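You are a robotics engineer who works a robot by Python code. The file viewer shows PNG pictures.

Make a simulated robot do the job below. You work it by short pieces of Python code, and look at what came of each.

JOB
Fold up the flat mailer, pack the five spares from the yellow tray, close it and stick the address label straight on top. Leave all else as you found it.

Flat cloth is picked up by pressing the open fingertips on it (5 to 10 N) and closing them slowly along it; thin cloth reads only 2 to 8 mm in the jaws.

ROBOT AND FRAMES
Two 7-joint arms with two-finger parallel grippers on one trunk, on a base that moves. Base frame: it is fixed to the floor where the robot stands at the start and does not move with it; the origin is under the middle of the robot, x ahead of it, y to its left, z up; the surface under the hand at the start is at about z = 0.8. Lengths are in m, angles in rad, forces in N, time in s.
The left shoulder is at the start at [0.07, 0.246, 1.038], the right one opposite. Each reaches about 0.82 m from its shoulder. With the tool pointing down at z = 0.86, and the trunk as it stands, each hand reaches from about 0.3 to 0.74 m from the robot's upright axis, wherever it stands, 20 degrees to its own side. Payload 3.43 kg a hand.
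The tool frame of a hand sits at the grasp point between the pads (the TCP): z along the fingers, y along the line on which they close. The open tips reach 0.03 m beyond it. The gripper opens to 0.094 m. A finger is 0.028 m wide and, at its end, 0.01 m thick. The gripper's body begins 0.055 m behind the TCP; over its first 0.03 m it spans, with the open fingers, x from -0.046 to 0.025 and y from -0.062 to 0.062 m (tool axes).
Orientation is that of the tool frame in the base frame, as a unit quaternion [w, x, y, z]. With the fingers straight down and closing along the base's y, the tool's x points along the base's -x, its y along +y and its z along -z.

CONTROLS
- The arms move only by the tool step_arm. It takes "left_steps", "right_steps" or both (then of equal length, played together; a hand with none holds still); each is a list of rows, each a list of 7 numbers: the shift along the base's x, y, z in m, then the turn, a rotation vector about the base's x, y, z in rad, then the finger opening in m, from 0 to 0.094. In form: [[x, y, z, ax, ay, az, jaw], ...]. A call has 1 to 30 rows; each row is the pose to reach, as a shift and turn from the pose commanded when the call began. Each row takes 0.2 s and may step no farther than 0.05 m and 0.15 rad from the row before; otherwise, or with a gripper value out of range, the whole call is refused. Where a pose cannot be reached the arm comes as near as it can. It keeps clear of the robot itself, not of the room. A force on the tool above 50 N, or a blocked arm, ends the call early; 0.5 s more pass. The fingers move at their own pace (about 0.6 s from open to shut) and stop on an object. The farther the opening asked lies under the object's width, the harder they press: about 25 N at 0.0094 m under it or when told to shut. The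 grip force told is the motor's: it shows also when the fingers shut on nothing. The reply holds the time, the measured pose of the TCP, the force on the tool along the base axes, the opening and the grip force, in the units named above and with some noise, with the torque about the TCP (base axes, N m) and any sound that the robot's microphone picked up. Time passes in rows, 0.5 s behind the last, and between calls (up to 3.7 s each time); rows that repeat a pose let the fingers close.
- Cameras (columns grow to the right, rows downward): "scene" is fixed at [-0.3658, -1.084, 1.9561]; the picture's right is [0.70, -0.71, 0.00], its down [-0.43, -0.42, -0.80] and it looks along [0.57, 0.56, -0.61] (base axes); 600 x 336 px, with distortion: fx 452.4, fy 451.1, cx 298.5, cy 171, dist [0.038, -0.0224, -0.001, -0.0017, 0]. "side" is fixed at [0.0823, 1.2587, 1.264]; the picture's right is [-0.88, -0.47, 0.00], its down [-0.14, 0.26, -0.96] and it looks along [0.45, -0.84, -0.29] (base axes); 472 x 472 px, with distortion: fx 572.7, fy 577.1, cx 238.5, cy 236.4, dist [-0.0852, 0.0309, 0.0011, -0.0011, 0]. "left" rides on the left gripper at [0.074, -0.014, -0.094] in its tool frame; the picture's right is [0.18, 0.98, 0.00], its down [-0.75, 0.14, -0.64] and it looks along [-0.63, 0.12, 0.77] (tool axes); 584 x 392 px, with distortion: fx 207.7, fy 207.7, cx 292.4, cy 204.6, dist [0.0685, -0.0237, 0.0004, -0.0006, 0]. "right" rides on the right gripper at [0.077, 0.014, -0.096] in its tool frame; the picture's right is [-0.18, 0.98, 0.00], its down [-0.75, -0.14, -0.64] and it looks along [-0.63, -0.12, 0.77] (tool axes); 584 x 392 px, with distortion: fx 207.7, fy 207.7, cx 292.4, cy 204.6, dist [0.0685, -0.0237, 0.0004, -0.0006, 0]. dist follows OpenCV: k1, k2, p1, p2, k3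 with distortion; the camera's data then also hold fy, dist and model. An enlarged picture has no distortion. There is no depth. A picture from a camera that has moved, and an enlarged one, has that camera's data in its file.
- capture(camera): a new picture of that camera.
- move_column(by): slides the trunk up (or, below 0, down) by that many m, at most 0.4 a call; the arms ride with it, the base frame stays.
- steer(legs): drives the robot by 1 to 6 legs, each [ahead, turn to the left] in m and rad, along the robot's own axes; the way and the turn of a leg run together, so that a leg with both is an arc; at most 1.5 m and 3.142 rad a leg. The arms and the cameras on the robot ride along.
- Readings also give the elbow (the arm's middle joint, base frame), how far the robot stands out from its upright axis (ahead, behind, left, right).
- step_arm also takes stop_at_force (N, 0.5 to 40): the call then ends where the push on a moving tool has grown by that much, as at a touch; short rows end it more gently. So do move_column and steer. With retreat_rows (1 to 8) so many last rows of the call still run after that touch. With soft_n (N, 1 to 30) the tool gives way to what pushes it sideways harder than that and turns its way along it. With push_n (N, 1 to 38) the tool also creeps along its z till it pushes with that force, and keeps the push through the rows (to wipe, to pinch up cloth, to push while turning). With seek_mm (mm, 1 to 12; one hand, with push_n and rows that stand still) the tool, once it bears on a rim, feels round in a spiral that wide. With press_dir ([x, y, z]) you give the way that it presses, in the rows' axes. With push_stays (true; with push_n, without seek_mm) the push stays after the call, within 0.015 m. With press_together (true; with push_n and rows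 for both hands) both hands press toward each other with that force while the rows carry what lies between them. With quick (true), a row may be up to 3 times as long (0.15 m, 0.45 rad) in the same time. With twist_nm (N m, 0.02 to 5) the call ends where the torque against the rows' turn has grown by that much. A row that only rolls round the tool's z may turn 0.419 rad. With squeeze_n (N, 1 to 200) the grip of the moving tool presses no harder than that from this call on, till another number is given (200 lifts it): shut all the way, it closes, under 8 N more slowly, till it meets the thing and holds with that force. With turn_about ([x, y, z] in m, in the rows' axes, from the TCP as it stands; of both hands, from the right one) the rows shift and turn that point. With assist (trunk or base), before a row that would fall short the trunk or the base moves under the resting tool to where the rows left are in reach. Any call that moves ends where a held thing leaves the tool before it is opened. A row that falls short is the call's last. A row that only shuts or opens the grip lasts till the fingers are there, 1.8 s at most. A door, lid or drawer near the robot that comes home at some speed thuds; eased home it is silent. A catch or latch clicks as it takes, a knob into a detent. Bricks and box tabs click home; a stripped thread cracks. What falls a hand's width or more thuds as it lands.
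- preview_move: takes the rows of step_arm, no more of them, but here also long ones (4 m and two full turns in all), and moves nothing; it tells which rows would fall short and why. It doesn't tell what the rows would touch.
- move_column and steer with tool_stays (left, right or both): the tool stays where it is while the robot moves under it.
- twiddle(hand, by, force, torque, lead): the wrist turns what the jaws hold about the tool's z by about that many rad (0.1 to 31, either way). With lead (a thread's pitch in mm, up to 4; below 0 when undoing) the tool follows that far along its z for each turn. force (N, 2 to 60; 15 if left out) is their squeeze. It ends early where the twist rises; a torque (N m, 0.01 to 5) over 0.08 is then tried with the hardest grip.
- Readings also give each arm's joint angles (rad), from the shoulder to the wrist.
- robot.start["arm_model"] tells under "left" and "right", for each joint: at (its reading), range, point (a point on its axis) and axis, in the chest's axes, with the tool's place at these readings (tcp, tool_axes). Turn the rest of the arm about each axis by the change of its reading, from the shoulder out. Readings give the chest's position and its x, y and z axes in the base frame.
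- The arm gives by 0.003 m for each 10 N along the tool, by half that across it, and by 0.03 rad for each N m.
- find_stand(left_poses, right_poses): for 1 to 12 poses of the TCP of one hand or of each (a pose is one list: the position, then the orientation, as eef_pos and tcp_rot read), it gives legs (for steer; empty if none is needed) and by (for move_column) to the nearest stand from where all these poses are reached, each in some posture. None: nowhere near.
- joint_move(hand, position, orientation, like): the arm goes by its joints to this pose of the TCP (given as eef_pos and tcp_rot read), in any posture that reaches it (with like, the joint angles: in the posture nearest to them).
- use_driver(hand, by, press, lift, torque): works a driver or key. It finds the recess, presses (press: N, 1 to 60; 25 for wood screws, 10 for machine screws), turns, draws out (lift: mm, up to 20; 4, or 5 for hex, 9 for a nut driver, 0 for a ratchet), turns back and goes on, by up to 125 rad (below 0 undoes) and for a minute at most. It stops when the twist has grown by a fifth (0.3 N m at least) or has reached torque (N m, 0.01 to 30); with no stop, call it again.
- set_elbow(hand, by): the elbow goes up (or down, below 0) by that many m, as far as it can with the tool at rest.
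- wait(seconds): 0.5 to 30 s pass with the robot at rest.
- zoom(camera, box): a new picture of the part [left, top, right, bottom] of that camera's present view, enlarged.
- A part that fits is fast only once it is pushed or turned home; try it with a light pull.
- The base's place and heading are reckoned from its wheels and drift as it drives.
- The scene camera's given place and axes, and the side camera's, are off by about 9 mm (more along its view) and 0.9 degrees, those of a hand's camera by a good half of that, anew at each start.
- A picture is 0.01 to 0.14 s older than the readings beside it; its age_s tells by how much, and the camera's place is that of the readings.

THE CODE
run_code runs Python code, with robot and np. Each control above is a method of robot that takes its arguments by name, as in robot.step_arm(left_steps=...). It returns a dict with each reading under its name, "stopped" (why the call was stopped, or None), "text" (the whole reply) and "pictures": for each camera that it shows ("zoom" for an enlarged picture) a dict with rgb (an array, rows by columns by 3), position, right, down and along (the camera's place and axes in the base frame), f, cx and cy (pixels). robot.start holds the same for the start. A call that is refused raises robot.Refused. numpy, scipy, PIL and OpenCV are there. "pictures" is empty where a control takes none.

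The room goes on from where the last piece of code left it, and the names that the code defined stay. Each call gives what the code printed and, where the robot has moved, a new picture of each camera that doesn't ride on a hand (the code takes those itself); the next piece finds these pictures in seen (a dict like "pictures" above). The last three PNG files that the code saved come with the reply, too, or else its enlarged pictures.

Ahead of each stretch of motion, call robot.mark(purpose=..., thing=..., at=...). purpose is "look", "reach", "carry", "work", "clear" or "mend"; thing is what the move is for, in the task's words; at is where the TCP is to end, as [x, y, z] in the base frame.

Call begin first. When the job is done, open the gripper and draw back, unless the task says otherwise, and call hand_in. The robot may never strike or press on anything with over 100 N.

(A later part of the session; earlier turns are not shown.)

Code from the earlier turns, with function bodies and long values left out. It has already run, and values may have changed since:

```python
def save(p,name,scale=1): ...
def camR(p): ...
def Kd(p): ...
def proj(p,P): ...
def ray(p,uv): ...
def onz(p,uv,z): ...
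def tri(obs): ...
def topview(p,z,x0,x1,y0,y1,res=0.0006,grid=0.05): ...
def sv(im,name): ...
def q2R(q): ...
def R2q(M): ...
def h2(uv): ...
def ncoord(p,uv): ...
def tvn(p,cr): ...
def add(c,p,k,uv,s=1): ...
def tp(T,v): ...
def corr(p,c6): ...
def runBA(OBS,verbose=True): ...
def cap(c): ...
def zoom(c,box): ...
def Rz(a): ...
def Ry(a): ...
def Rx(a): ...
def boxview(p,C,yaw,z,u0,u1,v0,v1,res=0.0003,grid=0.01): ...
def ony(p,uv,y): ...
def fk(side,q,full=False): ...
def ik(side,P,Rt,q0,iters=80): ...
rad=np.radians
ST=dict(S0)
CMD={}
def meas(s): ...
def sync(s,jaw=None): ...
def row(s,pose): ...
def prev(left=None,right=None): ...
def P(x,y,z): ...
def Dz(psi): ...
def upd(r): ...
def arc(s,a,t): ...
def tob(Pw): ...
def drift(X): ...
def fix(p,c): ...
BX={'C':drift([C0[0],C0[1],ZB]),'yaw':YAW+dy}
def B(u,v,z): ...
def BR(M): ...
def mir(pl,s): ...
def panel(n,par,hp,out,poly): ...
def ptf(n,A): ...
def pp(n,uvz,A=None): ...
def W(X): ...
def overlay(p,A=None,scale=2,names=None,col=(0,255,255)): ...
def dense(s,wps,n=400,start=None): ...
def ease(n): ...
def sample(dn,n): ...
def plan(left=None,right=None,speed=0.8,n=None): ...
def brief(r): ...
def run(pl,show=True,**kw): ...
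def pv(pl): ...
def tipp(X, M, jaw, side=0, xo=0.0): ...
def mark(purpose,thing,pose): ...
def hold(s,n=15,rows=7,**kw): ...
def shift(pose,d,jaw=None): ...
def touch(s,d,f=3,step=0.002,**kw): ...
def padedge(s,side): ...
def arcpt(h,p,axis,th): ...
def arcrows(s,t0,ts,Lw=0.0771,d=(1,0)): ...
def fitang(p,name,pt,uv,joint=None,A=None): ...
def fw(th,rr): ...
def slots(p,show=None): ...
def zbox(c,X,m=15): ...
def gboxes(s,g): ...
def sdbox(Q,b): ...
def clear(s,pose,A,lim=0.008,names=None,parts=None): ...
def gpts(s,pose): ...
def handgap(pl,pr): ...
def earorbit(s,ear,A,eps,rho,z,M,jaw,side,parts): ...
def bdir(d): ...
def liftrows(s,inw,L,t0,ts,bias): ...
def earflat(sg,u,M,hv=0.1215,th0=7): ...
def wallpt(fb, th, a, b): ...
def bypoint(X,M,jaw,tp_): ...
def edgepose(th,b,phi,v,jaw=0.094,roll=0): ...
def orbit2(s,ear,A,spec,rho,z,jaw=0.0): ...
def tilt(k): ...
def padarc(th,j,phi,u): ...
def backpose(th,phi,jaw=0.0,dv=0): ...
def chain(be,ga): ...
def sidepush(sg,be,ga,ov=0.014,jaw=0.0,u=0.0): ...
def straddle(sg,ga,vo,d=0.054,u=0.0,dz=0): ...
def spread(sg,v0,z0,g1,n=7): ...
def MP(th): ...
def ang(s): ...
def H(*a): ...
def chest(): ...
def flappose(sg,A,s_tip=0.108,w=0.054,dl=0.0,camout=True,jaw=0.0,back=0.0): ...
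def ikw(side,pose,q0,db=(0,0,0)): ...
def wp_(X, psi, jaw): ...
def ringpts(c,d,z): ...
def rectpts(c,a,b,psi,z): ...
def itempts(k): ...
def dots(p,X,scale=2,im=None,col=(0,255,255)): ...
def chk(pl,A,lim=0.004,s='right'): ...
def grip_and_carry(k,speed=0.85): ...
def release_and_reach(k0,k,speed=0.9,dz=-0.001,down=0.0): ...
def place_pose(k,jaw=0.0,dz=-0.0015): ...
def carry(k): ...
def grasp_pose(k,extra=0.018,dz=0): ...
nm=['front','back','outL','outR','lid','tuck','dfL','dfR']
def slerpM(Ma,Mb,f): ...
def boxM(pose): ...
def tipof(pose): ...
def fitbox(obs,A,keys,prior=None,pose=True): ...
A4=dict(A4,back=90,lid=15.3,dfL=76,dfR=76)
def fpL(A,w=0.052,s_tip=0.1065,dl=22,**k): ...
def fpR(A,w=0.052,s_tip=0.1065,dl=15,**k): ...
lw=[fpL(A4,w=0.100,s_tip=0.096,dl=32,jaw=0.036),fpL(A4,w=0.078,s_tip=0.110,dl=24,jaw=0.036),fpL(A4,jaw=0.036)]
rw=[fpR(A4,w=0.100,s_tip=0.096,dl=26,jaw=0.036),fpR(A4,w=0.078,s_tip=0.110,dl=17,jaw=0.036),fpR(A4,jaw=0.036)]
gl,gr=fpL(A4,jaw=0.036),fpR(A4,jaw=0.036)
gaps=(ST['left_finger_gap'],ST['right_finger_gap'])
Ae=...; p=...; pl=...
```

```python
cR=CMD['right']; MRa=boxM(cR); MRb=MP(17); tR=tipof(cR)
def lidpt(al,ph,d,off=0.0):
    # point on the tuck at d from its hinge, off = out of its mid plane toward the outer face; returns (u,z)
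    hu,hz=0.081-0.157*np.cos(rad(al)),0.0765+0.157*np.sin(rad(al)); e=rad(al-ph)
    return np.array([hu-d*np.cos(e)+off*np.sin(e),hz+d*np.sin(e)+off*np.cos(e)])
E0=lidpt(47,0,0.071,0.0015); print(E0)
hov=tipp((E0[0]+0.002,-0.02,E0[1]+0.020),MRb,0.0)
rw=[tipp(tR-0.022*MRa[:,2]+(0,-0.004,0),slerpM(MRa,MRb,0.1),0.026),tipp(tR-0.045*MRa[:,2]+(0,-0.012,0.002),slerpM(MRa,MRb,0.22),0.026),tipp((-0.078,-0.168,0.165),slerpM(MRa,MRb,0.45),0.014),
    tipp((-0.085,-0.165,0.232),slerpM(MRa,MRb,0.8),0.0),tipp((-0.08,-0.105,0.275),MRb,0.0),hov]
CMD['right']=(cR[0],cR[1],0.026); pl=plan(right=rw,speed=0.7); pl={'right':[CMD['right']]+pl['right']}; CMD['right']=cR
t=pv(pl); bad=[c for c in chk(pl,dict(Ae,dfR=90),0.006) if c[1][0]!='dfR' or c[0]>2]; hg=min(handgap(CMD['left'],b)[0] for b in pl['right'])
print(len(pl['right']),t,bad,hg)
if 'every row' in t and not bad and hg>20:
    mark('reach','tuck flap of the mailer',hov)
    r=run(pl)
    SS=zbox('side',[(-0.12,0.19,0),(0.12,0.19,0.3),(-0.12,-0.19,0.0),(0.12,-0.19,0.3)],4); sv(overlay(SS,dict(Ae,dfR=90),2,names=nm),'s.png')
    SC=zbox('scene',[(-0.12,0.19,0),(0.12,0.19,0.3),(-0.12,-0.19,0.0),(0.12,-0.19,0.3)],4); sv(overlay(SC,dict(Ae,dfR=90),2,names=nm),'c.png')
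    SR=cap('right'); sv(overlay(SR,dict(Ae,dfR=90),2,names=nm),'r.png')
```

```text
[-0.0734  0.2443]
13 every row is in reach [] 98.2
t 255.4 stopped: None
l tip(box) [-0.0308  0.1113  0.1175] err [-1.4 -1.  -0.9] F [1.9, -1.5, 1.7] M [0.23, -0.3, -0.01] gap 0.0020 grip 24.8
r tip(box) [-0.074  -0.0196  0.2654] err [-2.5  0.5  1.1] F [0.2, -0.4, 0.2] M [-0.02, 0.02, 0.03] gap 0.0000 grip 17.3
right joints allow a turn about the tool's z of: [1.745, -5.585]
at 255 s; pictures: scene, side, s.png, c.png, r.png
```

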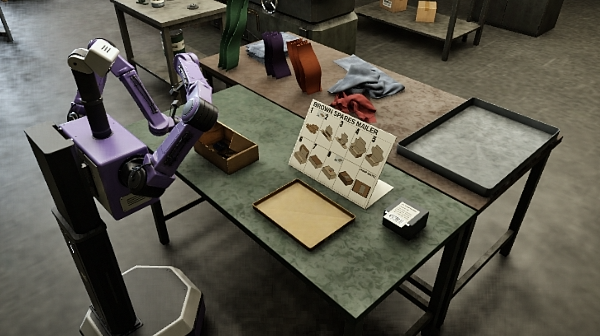

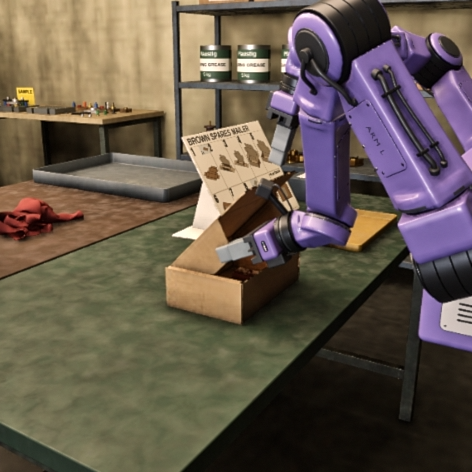

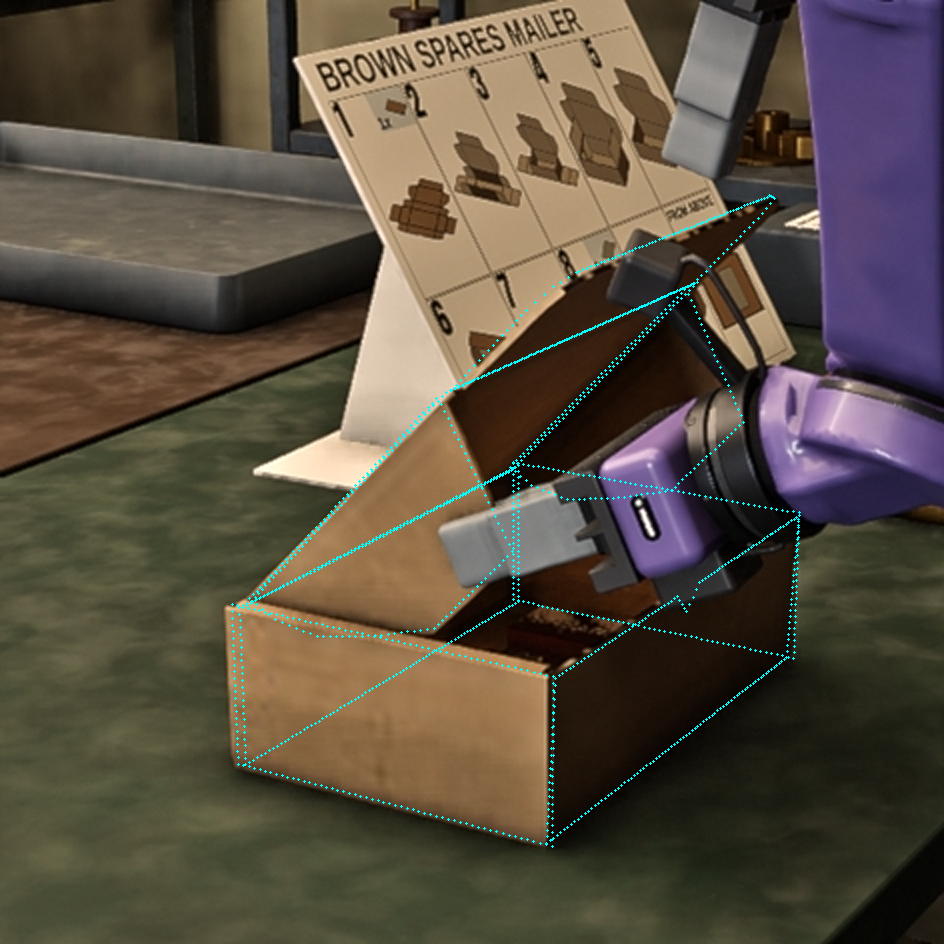

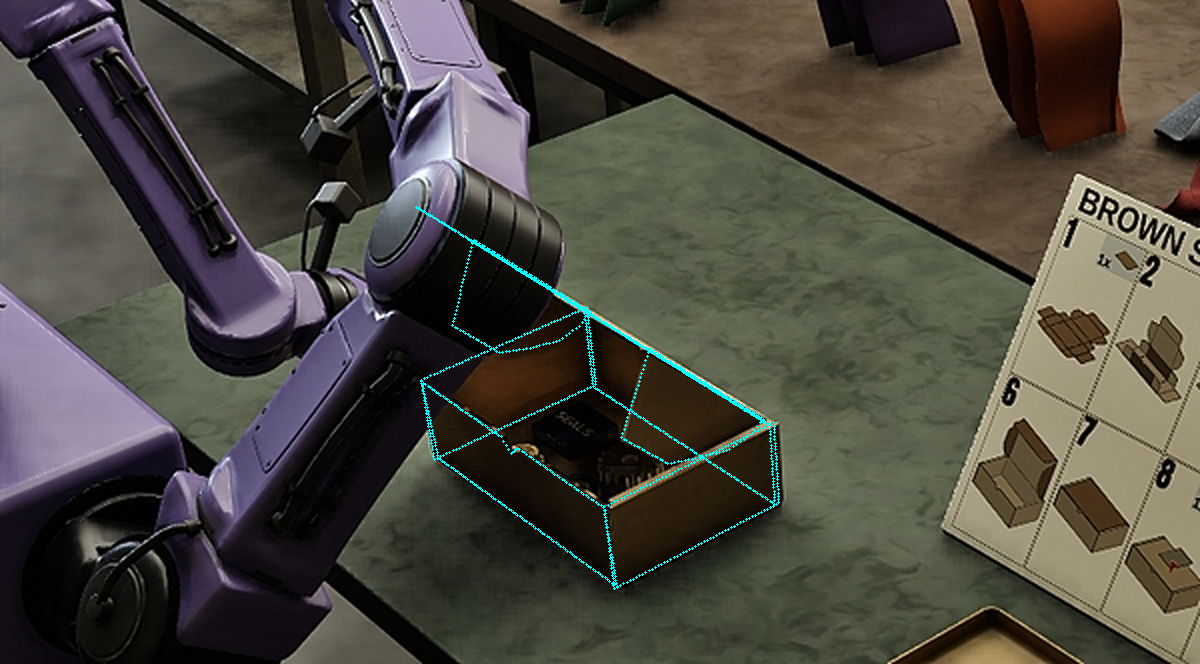

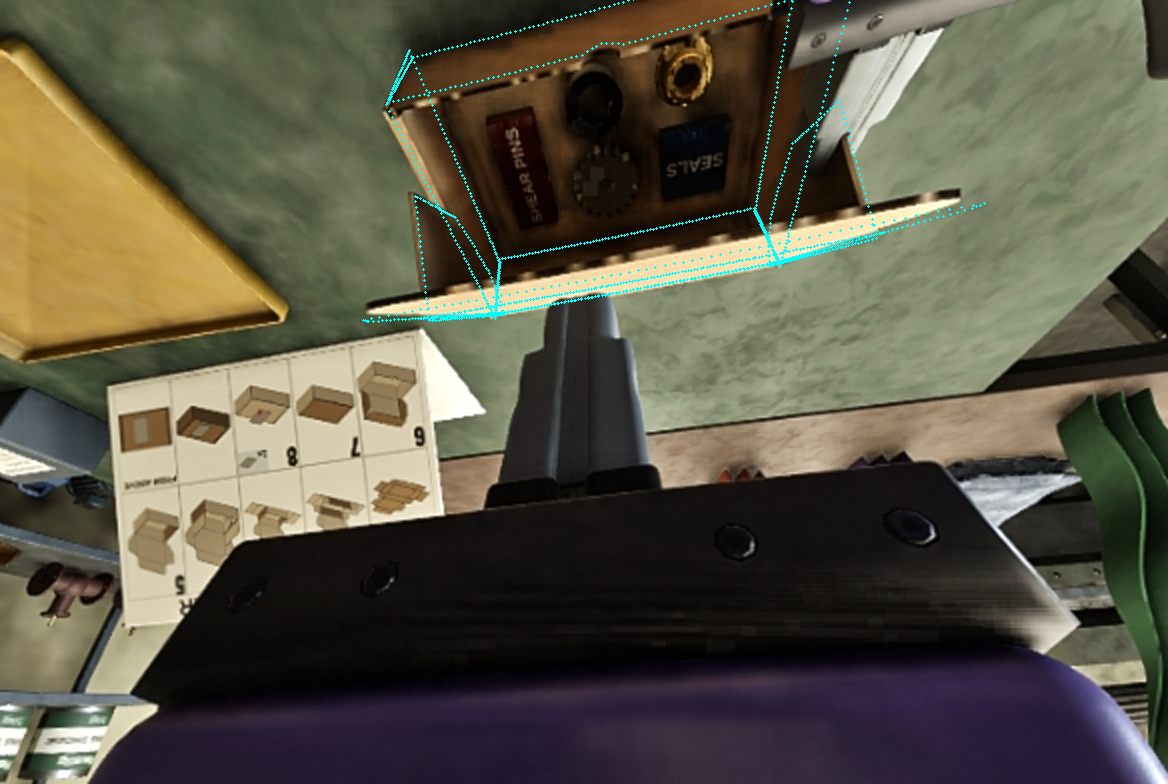

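```python
def tuckpose(al,ph,th=17,v=-0.02,e=0.003,dmax=None):
    # tip face on the tuck's free edge (e in front of the tip's middle) or, when steeper, its rear edge on the face
    back=np.array([np.cos(rad(th)),np.sin(rad(th))])
    if dmax is None: c=lidpt(al,ph,0.071,0.0015)+e*back
    else: c=lidpt(al,ph,dmax,0.0015)-0.0135*back
    return tipp((c[0],v,c[1]),MP(th),0.0)
g0=tuckpose(46,0)
rows=[shift(g0,(0.001,0,0.010)),shift(g0,(0.001,0,0.003))]+[shift(tuckpose(46,ph_),(0.0015,0,-0.001)) for ph_ in(2,7,13,20,27,34,40,44,46)]
print(pv({'right':rows}),min(handgap(CMD['left'],b)[0] for b in rows))
mark('work','tuck flap of the mailer',rows[-1])
r=run({'right':rows})
A5=dict(Ae,lid=44,dfR=90,tuck=46)
SS=zbox('side',[(-0.12,0.19,0),(0.12,0.19,0.3),(-0.12,-0.19,0.0),(0.12,-0.19,0.3)],4); sv(overlay(SS,A5,2,names=nm),'s.png')
SR=cap('right'); sv(overlay(SR,A5,2,names=nm),'r.png')
SL=cap('left'); sv(overlay(SL,A5,2,names=nm),'l.png')
```

```text
every row is in reach 53.2
t 258.1 stopped: None
l tip(box) [-0.0309  0.1115  0.1171] err [-1.6 -0.8 -1.4] F [1.0, -2.3, -1.1] M [0.24, -0.36, -0.05] gap 0.0020 grip 24.9
r tip(box) [-0.0979 -0.0186  0.1942] err [-3.1  1.4  3.4] F [-0.4, 2.6, 4.8] M [0.05, 0.01, 0.03] gap 0.0000 grip 17.0
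right joints allow a turn about the tool's z of: [1.745, -5.585]
at 258 s; pictures: scene, side, s.png, r.png, l.png
```

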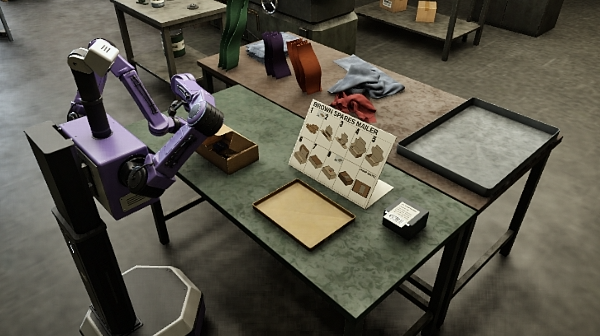

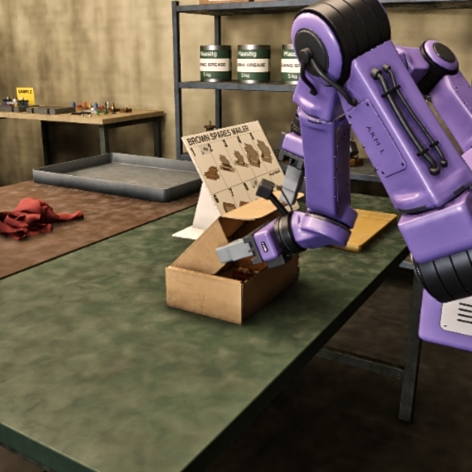

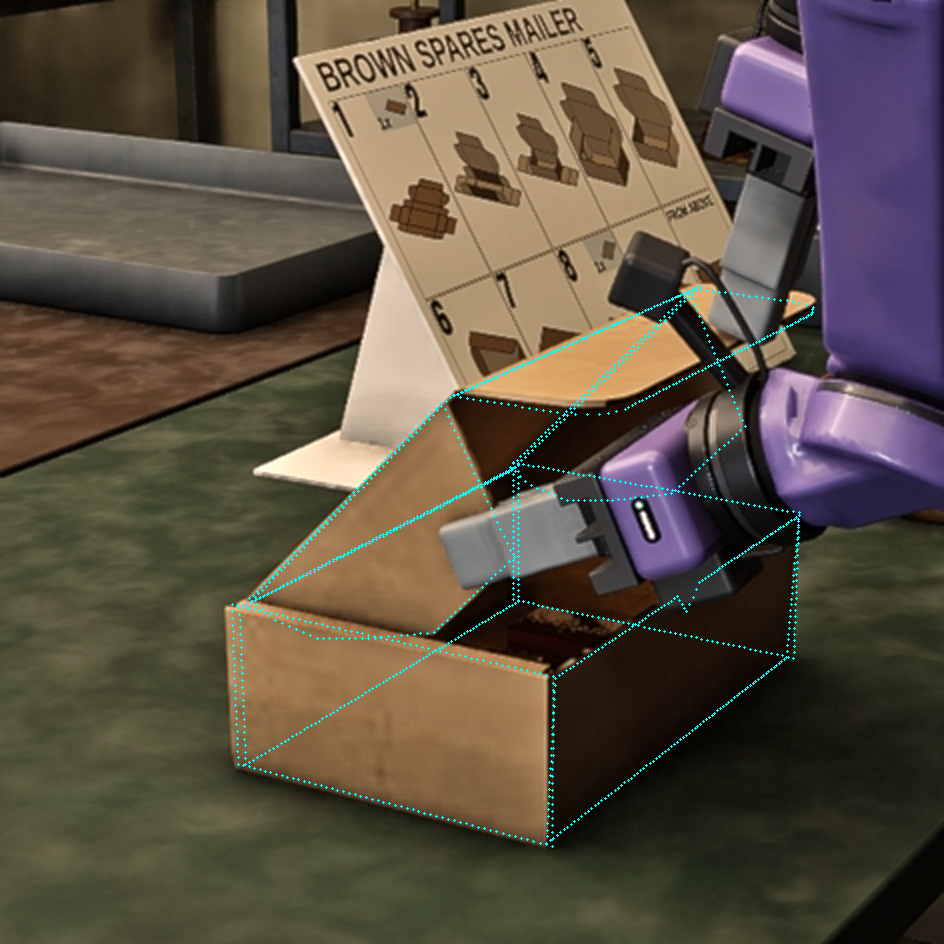

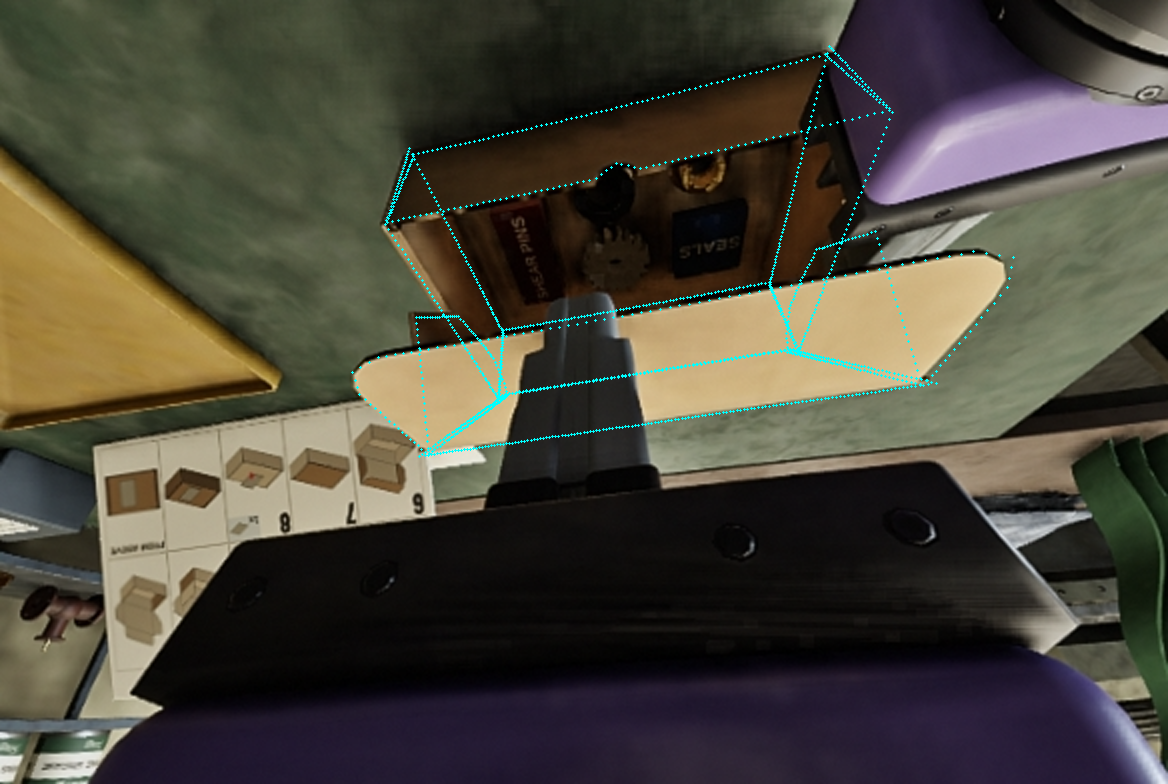

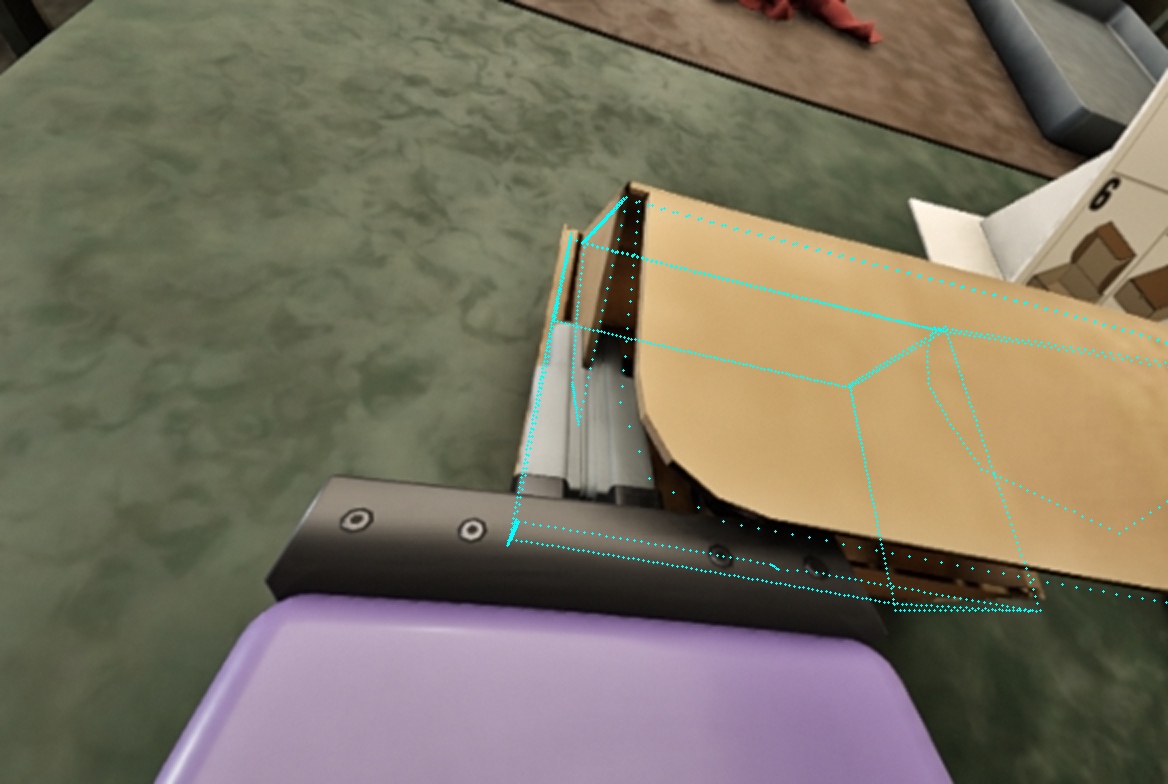

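```python
cL=CMD['left']; MLa=boxM(cL); tL=tipof(cL); MLb=Dz(180)
A5=dict(A5,tuck=47,dfL=90)
def lidtop(al,s,off=0.0015): return np.array([0.081-s*np.cos(rad(al))+off*np.sin(rad(al)),0.0765+s*np.sin(rad(al))+off*np.cos(rad(al))])
def presspose(al,s=0.095,v=0.06,dz=0):
    c=lidtop(al,s); return tipp((c[0]+0.013,v,c[1]+dz),MLb,0.0)
def leftpath(y1,y2,y3,f2,f3,d=0.030):
    return [tipp(tL-0.5*d*MLa[:,2]+(0,0.002,-0.001),Rz(rad(y1*0.4))@MLa,0.018),tipp(tL-d*MLa[:,2]+(0,0.008,-0.002),Rz(rad(y1))@MLa,0.018),
        tipp((-0.060,0.158,0.136),Rz(rad(y2))@slerpM(MLa,MLb,f2),0.008),tipp((-0.035,0.178,0.168),Rz(rad(y3))@slerpM(MLa,MLb,f3),0.0),
        tipp((0.015,0.15,0.183),slerpM(MLa,MLb,0.85),0.0),tipp((0.028,0.085,0.178),MLb,0.0),presspose(46,dz=0.012)]
q0=np.array(ST['left_joint angles'])
for par in((4,14,12,0.05,0.3),(6,16,14,0.1,0.4),(8,20,16,0.12,0.42),(6,14,10,0.16,0.48)):
    CMD['left']=(cL[0],cL[1],0.018); pl=plan(left=leftpath(*par),speed=0.7); CMD['left']=cL
    q=q0.copy(); el=[]
    for ps in pl['left']: q,e=ikw('left',ps,q); el.append((round(float(q[3]),2),round(float(e)*1000)))
    print(par,len(el),el[:8],pv(pl))
    print('   ',[c for c in chk(pl,A5,0.007,'left')],min(handgap(a,CMD['right'])[0] for a in pl['left']))
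```

```text
(4, 14, 12, 0.05, 0.3) 17 [(2.47, 0), (2.48, 3), (2.48, 3), (2.48, 0), (2.42, 0), (2.33, 0), (2.25, 0), (2.16, 0)] every row is in reach
    [(0, ('tuck', 'house', 6.6)), (0, ('dfL', 'tipm', 4.7)), (1, ('dfL', 'tipp', 3.2))] 49.7
(6, 16, 14, 0.1, 0.4) 17 [(2.46, 0), (2.48, 0), (2.47, 0), (2.45, 0), (2.41, 0), (2.34, 0), (2.25, 0), (2.16, 0)] every row is in reach
    [(0, ('tuck', 'house', 5.4)), (0, ('dfL', 'tipm', 4.4)), (1, ('dfL', 'tipp', 2.8))] 42.5
(8, 20, 16, 0.12, 0.42) 17 [(2.45, 0), (2.46, 0), (2.44, 0), (2.42, 0), (2.4, 0), (2.35, 0), (2.26, 0), (2.17, 0)] every row is in reach
    [(0, ('tuck', 'house', 3.6)), (0, ('dfL', 'tipm', 3.8)), (1, ('dfL', 'tipp', 2.8)), (2, ('tuck', 'house', 6.9)), (2, ('dfL', 'tipp', 4.1)), (3, ('tuck', 'house', 3.2)), (4, ('tuck', 'house', 5.2))] 31.4
(6, 14, 10, 0.16, 0.48) 16 [(2.46, 0), (2.48, 0), (2.47, 0), (2.45, 0), (2.41, 0), (2.33, 0), (2.24, 0), (2.13, 0)] every row is in reach
    [(0, ('tuck', 'house', 5.6)), (0, ('dfL', 'tipm', 4.5)), (1, ('dfL', 'tipp', 2.8))] 43.8
at 258 s; pictures: scene, side
```

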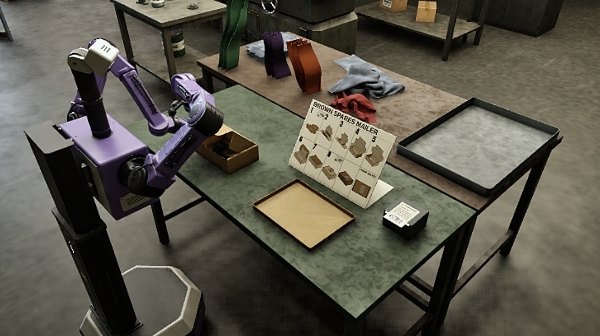

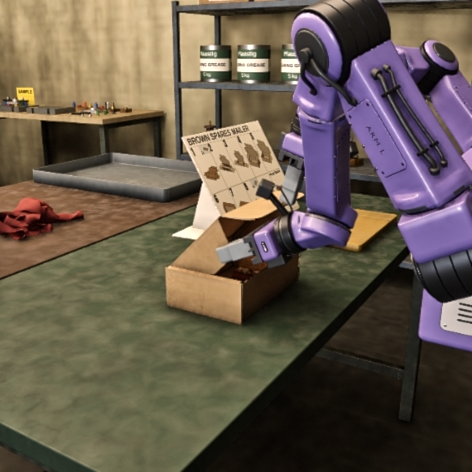

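```python
cR=shift(CMD['right'],(0.0022,0,0))
mark('clear','left dust flap of the mailer',cL)
r=run({'left':[cL,(cL[0],cL[1],0.018)],'right':[cR,cR]})
SS=zbox('side',[(-0.12,0.19,0),(0.12,0.19,0.3),(-0.12,-0.19,0.0),(0.12,-0.19,0.3)],4); sv(overlay(SS,A5,2,names=nm),'s.png')
SR=cap('right'); sv(overlay(SR,A5,2,names=nm),'r.png')
SL=cap('left'); sv(overlay(SL,A5,2,names=nm),'l.png')
```

```text
t 259.0 stopped: None
l tip(box) [-0.0308  0.1119  0.1173] err [-1.3 -0.3 -1. ] F [-0.5, 0.2, -0.5] M [-0.03, 0.02, -0.05] gap 0.0180 grip 0.1
r tip(box) [-0.0962 -0.0193  0.1922] err [-3.5  0.8  1.4] F [-1.7, -0.5, 3.3] M [-0.03, 0.01, -0.02] gap 0.0000 grip 16.9
left joints allow a turn about the tool's z of: [5.76, -3.142]
right joints allow a turn about the tool's z of: [1.745, -5.585]
at 259 s; pictures: scene, side, s.png, r.png, l.png
```

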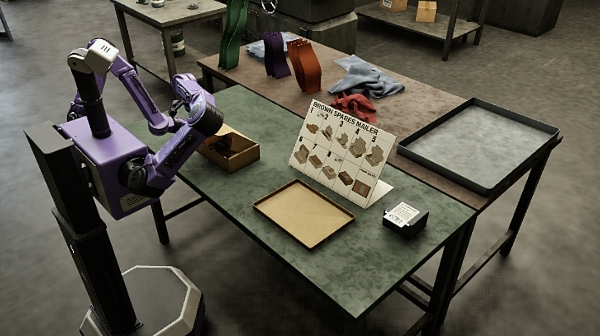

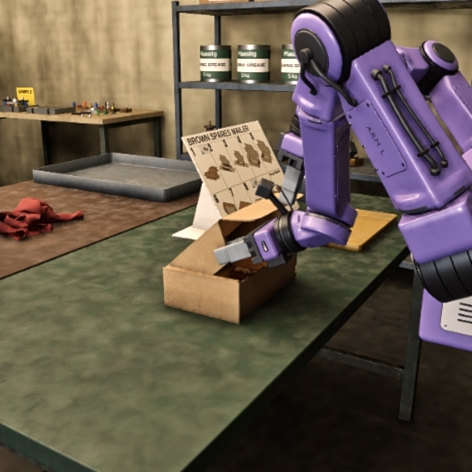

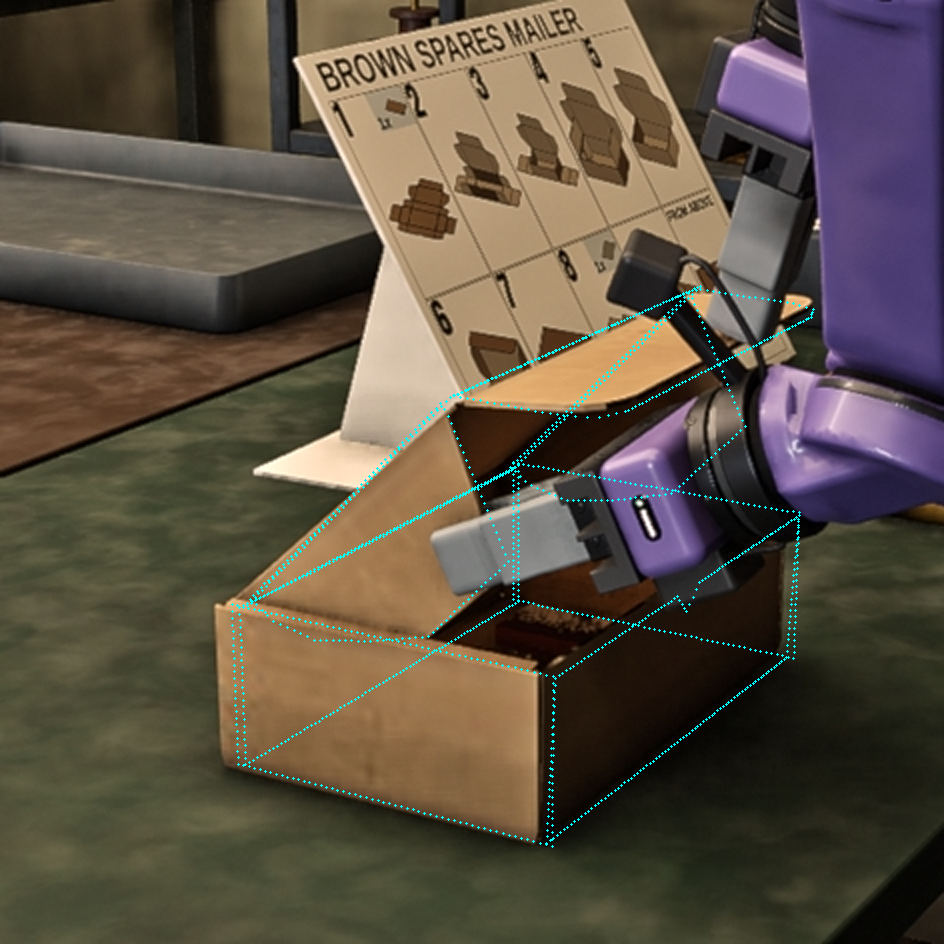

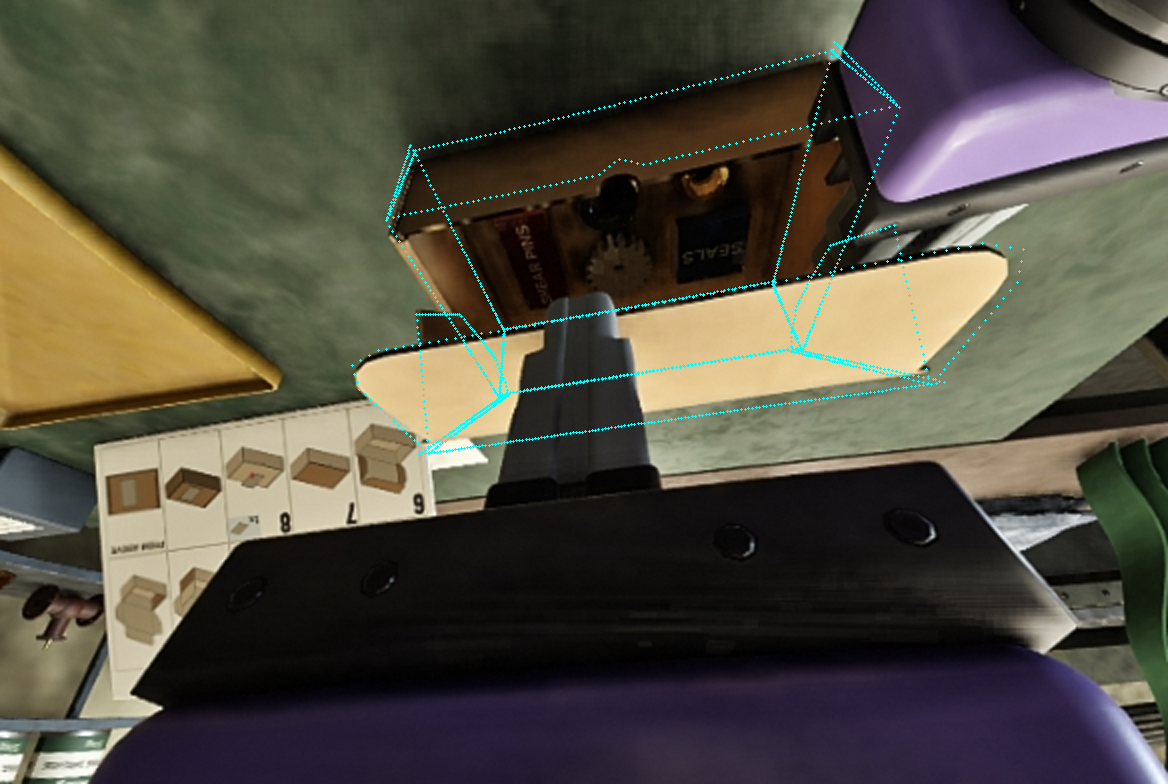

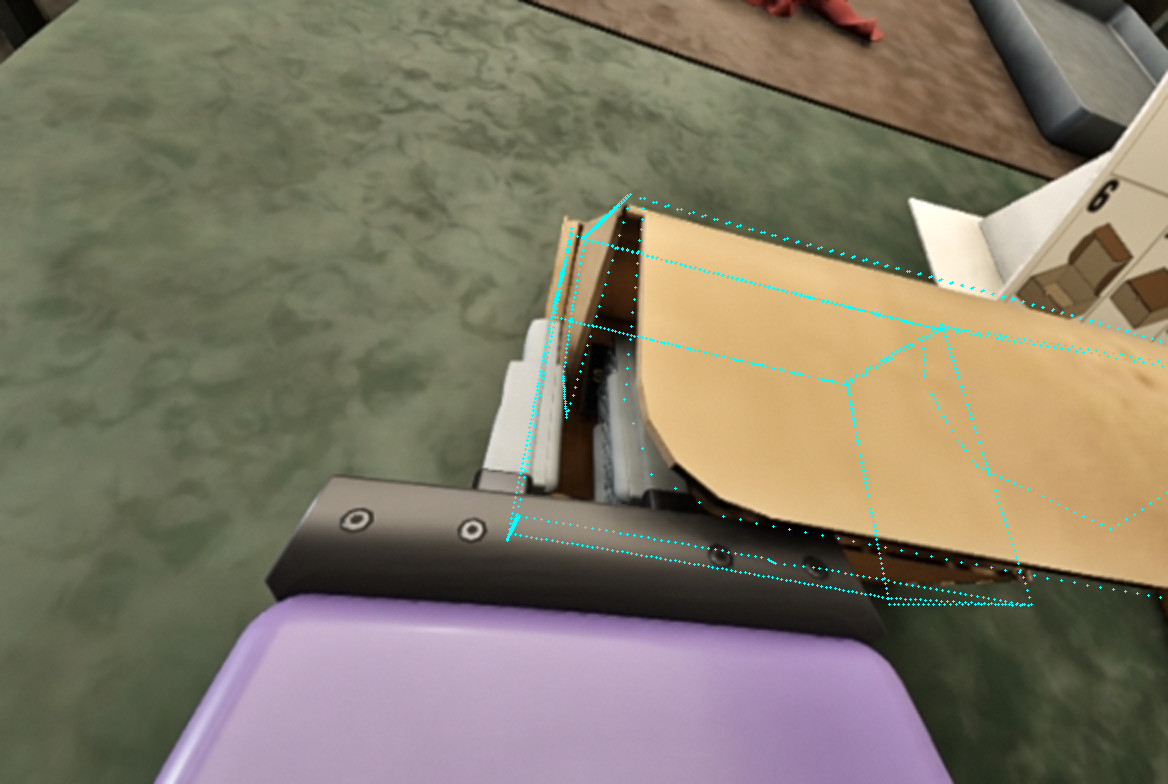

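```python
SC=zbox('scene',[(-0.12,0.19,0),(0.12,0.19,0.3),(-0.12,-0.19,0.0),(0.12,-0.19,0.3)],4); save(SC,'c.png',2)
obs=[(SS,'outL',(0.083,0.203,-0.003),(216,605)),(SS,'outL',(-0.083,0.203,-0.003),(539,672)),(SS,'outL',(-0.083,0.125,-0.003),(540,840)),
 (SS,'lid',(0.315,0.116,-0.003),(455,404)),(SS,'tuck',(0.386,0.093,-0.003),(610,403)),(SS,'tuck',(0.386,-0.093,-0.003),(811,303)),
 (SR,'lid',(0.315,-0.116,-0.003),(424+4,441+5)),(SR,'lid',(0.315,0.116,-0.003),(927+4,370+5)),(SR,'outR',(-0.083,-0.203,-0.003),(392+4,240+5)),
 (SL,'lid',(0.315,0.116,-0.003),(627,206)),(SL,'outL',(0.083,0.203,-0.003),(566,217))]
nb,A6=fitbox(obs,dict(A5,lid=47,tuck=38),['back','lid','tuck'],{'back':0.7})
```

```text
resid mm [1.2, 1.3, 2.2, 3.8, 6.3, 3.0, 2.4, 0.4, 3.4, 0.8, 0.3]
shift [ 0.0092 -0.0003] dyaw 0.93 {'back': 89.9, 'lid': 47.9, 'tuck': 35.9}
at 259 s; pictures: c.png
```

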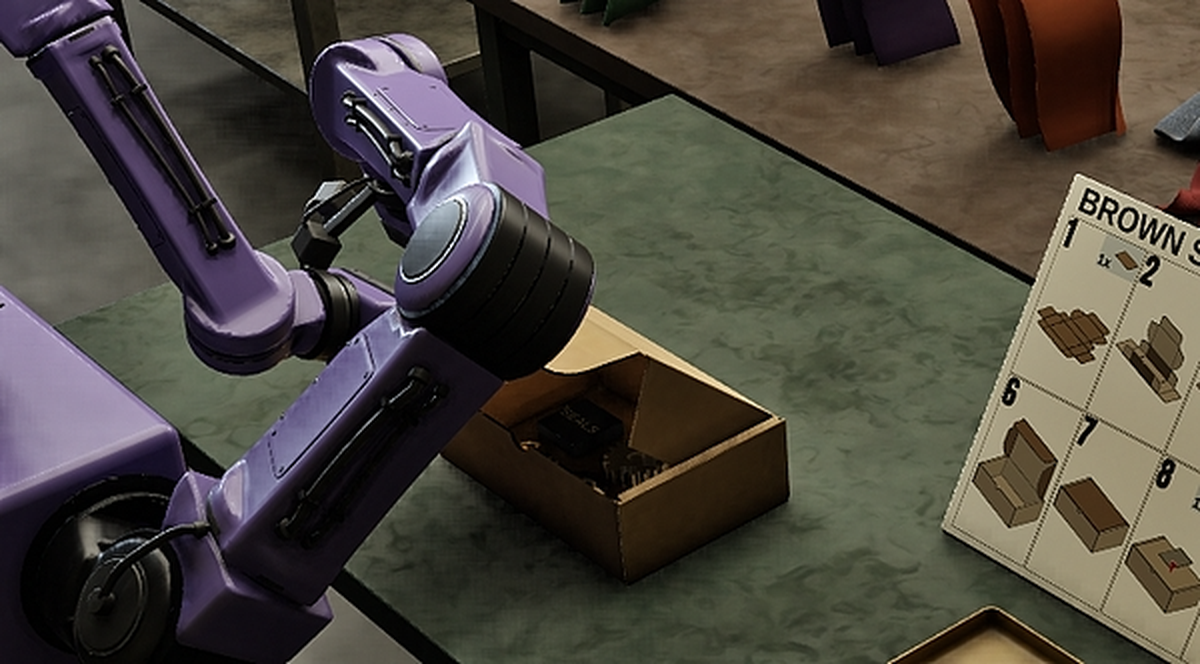

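```python
obs+=[(SC,'outR',(0.083,-0.203,-0.003),(787,420)),(SC,'outR',(0.083,-0.125,-0.003),(789,497)),(SC,'outR',(-0.083,-0.125,-0.003),(626,582)),(SC,'outR',(-0.083,-0.203,-0.003),(617,502)),(SC,'lid',(0.315,-0.116,-0.003),(643,352))]
nb,A6=fitbox(obs,dict(A5,lid=47,tuck=38),['back','lid','tuck'],{'back':0.7})
BX.update(nb); A6=dict(A6,front=88)
cL=CMD['left']; MLa=boxM(cL); tL=tipof(cL); print(tL)
MBS=Ry(rad(-11))@Dz(180)
stop=bypoint((0.0835+0.002,0.012,0.0765),MBS,0.094,(-0.014,0,0.03-0.020))
print(tipof(stop))
d=0.033
lw=[tipp(tL-0.5*d*MLa[:,2]+(0,0.002,-0.001),Rz(rad(2.4))@MLa,0.018),tipp(tL-d*MLa[:,2]+(0,0.008,-0.002),Rz(rad(6))@MLa,0.018),
    tipp((-0.069,0.160,0.136),Rz(rad(14))@slerpM(MLa,MBS,0.14),0.012),tipp((-0.04,0.182,0.165),Rz(rad(10))@slerpM(MLa,MBS,0.48),0.012),
    tipp((0.035,0.155,0.168),slerpM(MLa,MBS,0.9),0.04),tipp((0.100,0.065,0.135),MBS,0.085),shift(stop,(0.006,0.004,0.03)),stop]
pl=plan(left=lw,speed=0.7)
c_=pl['left'][0]; mid=(0.5*(cL[0]+c_[0]),slerpM(cL[1],c_[1],0.5),0.018)
q=np.array(ST['left_joint angles']); el=[]
for ps in pl['left']: q,e=ikw('left',ps,q); el.append((round(float(q[3]),2),round(float(e)*1000)))
print(len(el),el,q.round(2),pv(pl)); print(chk(pl,A6,0.007,'left')); print([handgap(a,CMD['right'])[0] for a in pl['left']])
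for ps in pl['left']: print(tipof(ps).round(3),round(ps[2],3))
```

```text
resid mm [1.4, 2.0, 2.9, 3.9, 6.1, 2.3, 2.1, 1.4, 3.9, 1.3, 0.4, 2.6, 1.2, 2.5, 0.9, 4.1]
shift [0.0085 0.0004] dyaw 0.65 {'back': 90.4, 'lid': 47.2, 'tuck': 36.1}
[-0.0368  0.1124  0.118 ]
[0.1031 0.012  0.0595]
18 [(2.47, 0), (2.48, 1), (2.48, 1), (2.47, 0), (2.41, 0), (2.32, 0), (2.21, 0), (2.08, 0), (1.93, 0), (1.76, 0), (1.58, 0), (1.42, 0), (1.25, 0), (1.08, 0), (0.97, 0), (0.9, 0), (0.93, 0), (0.95, 0)] [ 2.02 -0.05  0.82  0.95  1.88  1.38  0.39] every row is in reach
[(0, ('dfL', 'tipm', 4.8)), (17, ('back', 'tipp', 3.6)), (17, ('back', 'tipm', 3.6)), (17, ('lid', 'tipp', 3.6)), (17, ('lid', 'finp', 7.0)), (17, ('lid', 'tipm', 3.6)), (17, ('lid', 'finm', 7.0))]
[47.4, 45.1, 54.1, 62.0, 69.8, 74.1, 77.2, 77.8, 80.0, 87.8, 99.2, 99.9, 102.5, 108.4, 110.9, 109.5, 101.9, 97.3]
[-0.053  0.114  0.124] 0.018
[-0.067  0.128  0.132] 0.016
[-0.069  0.154  0.135] 0.013
[-0.067  0.167  0.141] 0.012
[-0.059  0.176  0.153] 0.012
[-0.046  0.182  0.163] 0.012
[-0.033  0.181  0.166] 0.015
[-0.017  0.177  0.167] 0.022
[0.002 0.171 0.168] 0.029
[0.022 0.162 0.168] 0.035
[0.043 0.15  0.167] 0.045
[0.066 0.125 0.16 ] 0.059
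[0.085 0.098 0.15 ] 0.07
[0.099 0.069 0.137] 0.083
[0.105 0.04  0.119] 0.089
[0.109 0.017 0.093] 0.093
[0.106 0.013 0.07 ] 0.094
[0.103 0.012 0.06 ] 0.094
at 259 s; pictures: scene, side
```

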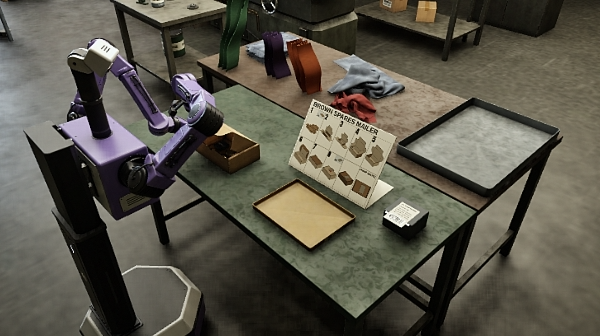

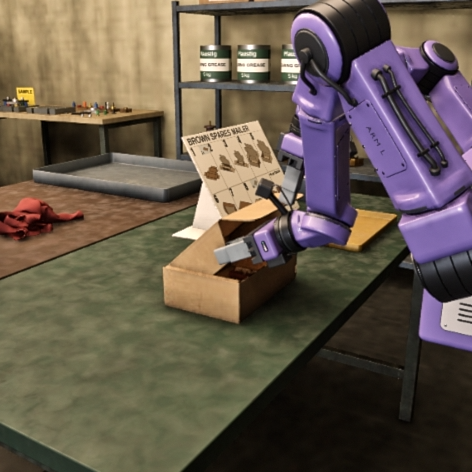

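```python
rows=[mid]+pl['left']
mark('reach','back wall of the mailer (as a stop)',stop)
r=run({'left':rows})
print(ST['left_elbow'],ST['right_elbow'])
SS=zbox('side',[(-0.12,0.19,0),(0.14,0.19,0.3),(-0.12,-0.19,0.0),(0.14,-0.19,0.3)],4); sv(overlay(SS,A6,2,names=nm),'s.png')
SR=cap('right'); sv(overlay(SR,A6,2,names=nm),'r.png')
SL=cap('left'); sv(overlay(SL,A6,2,names=nm),'l.png')
```

```text
t 263.3 stopped: None
l tip(box) [0.1018 0.0125 0.059 ] err [-1.5  0.6 -0.6] F [-0.5, -0.8, -0.1] M [0.02, -0.02, -0.01] gap 0.0933 grip 0.0
r tip(box) [-0.1049 -0.0185  0.1922] err [-3.5  0.8  1.4] F [-2.8, -0.3, 3.1] M [0.01, 0.06, 0.04] gap 0.0000 grip 17.0
left joints allow a turn about the tool's z of: [3.316, -2.618]
[0.4219, 0.5357, 1.1358] [0.3107, -0.0207, 1.2397]
at 263 s; pictures: scene, side, s.png, r.png, l.png
```

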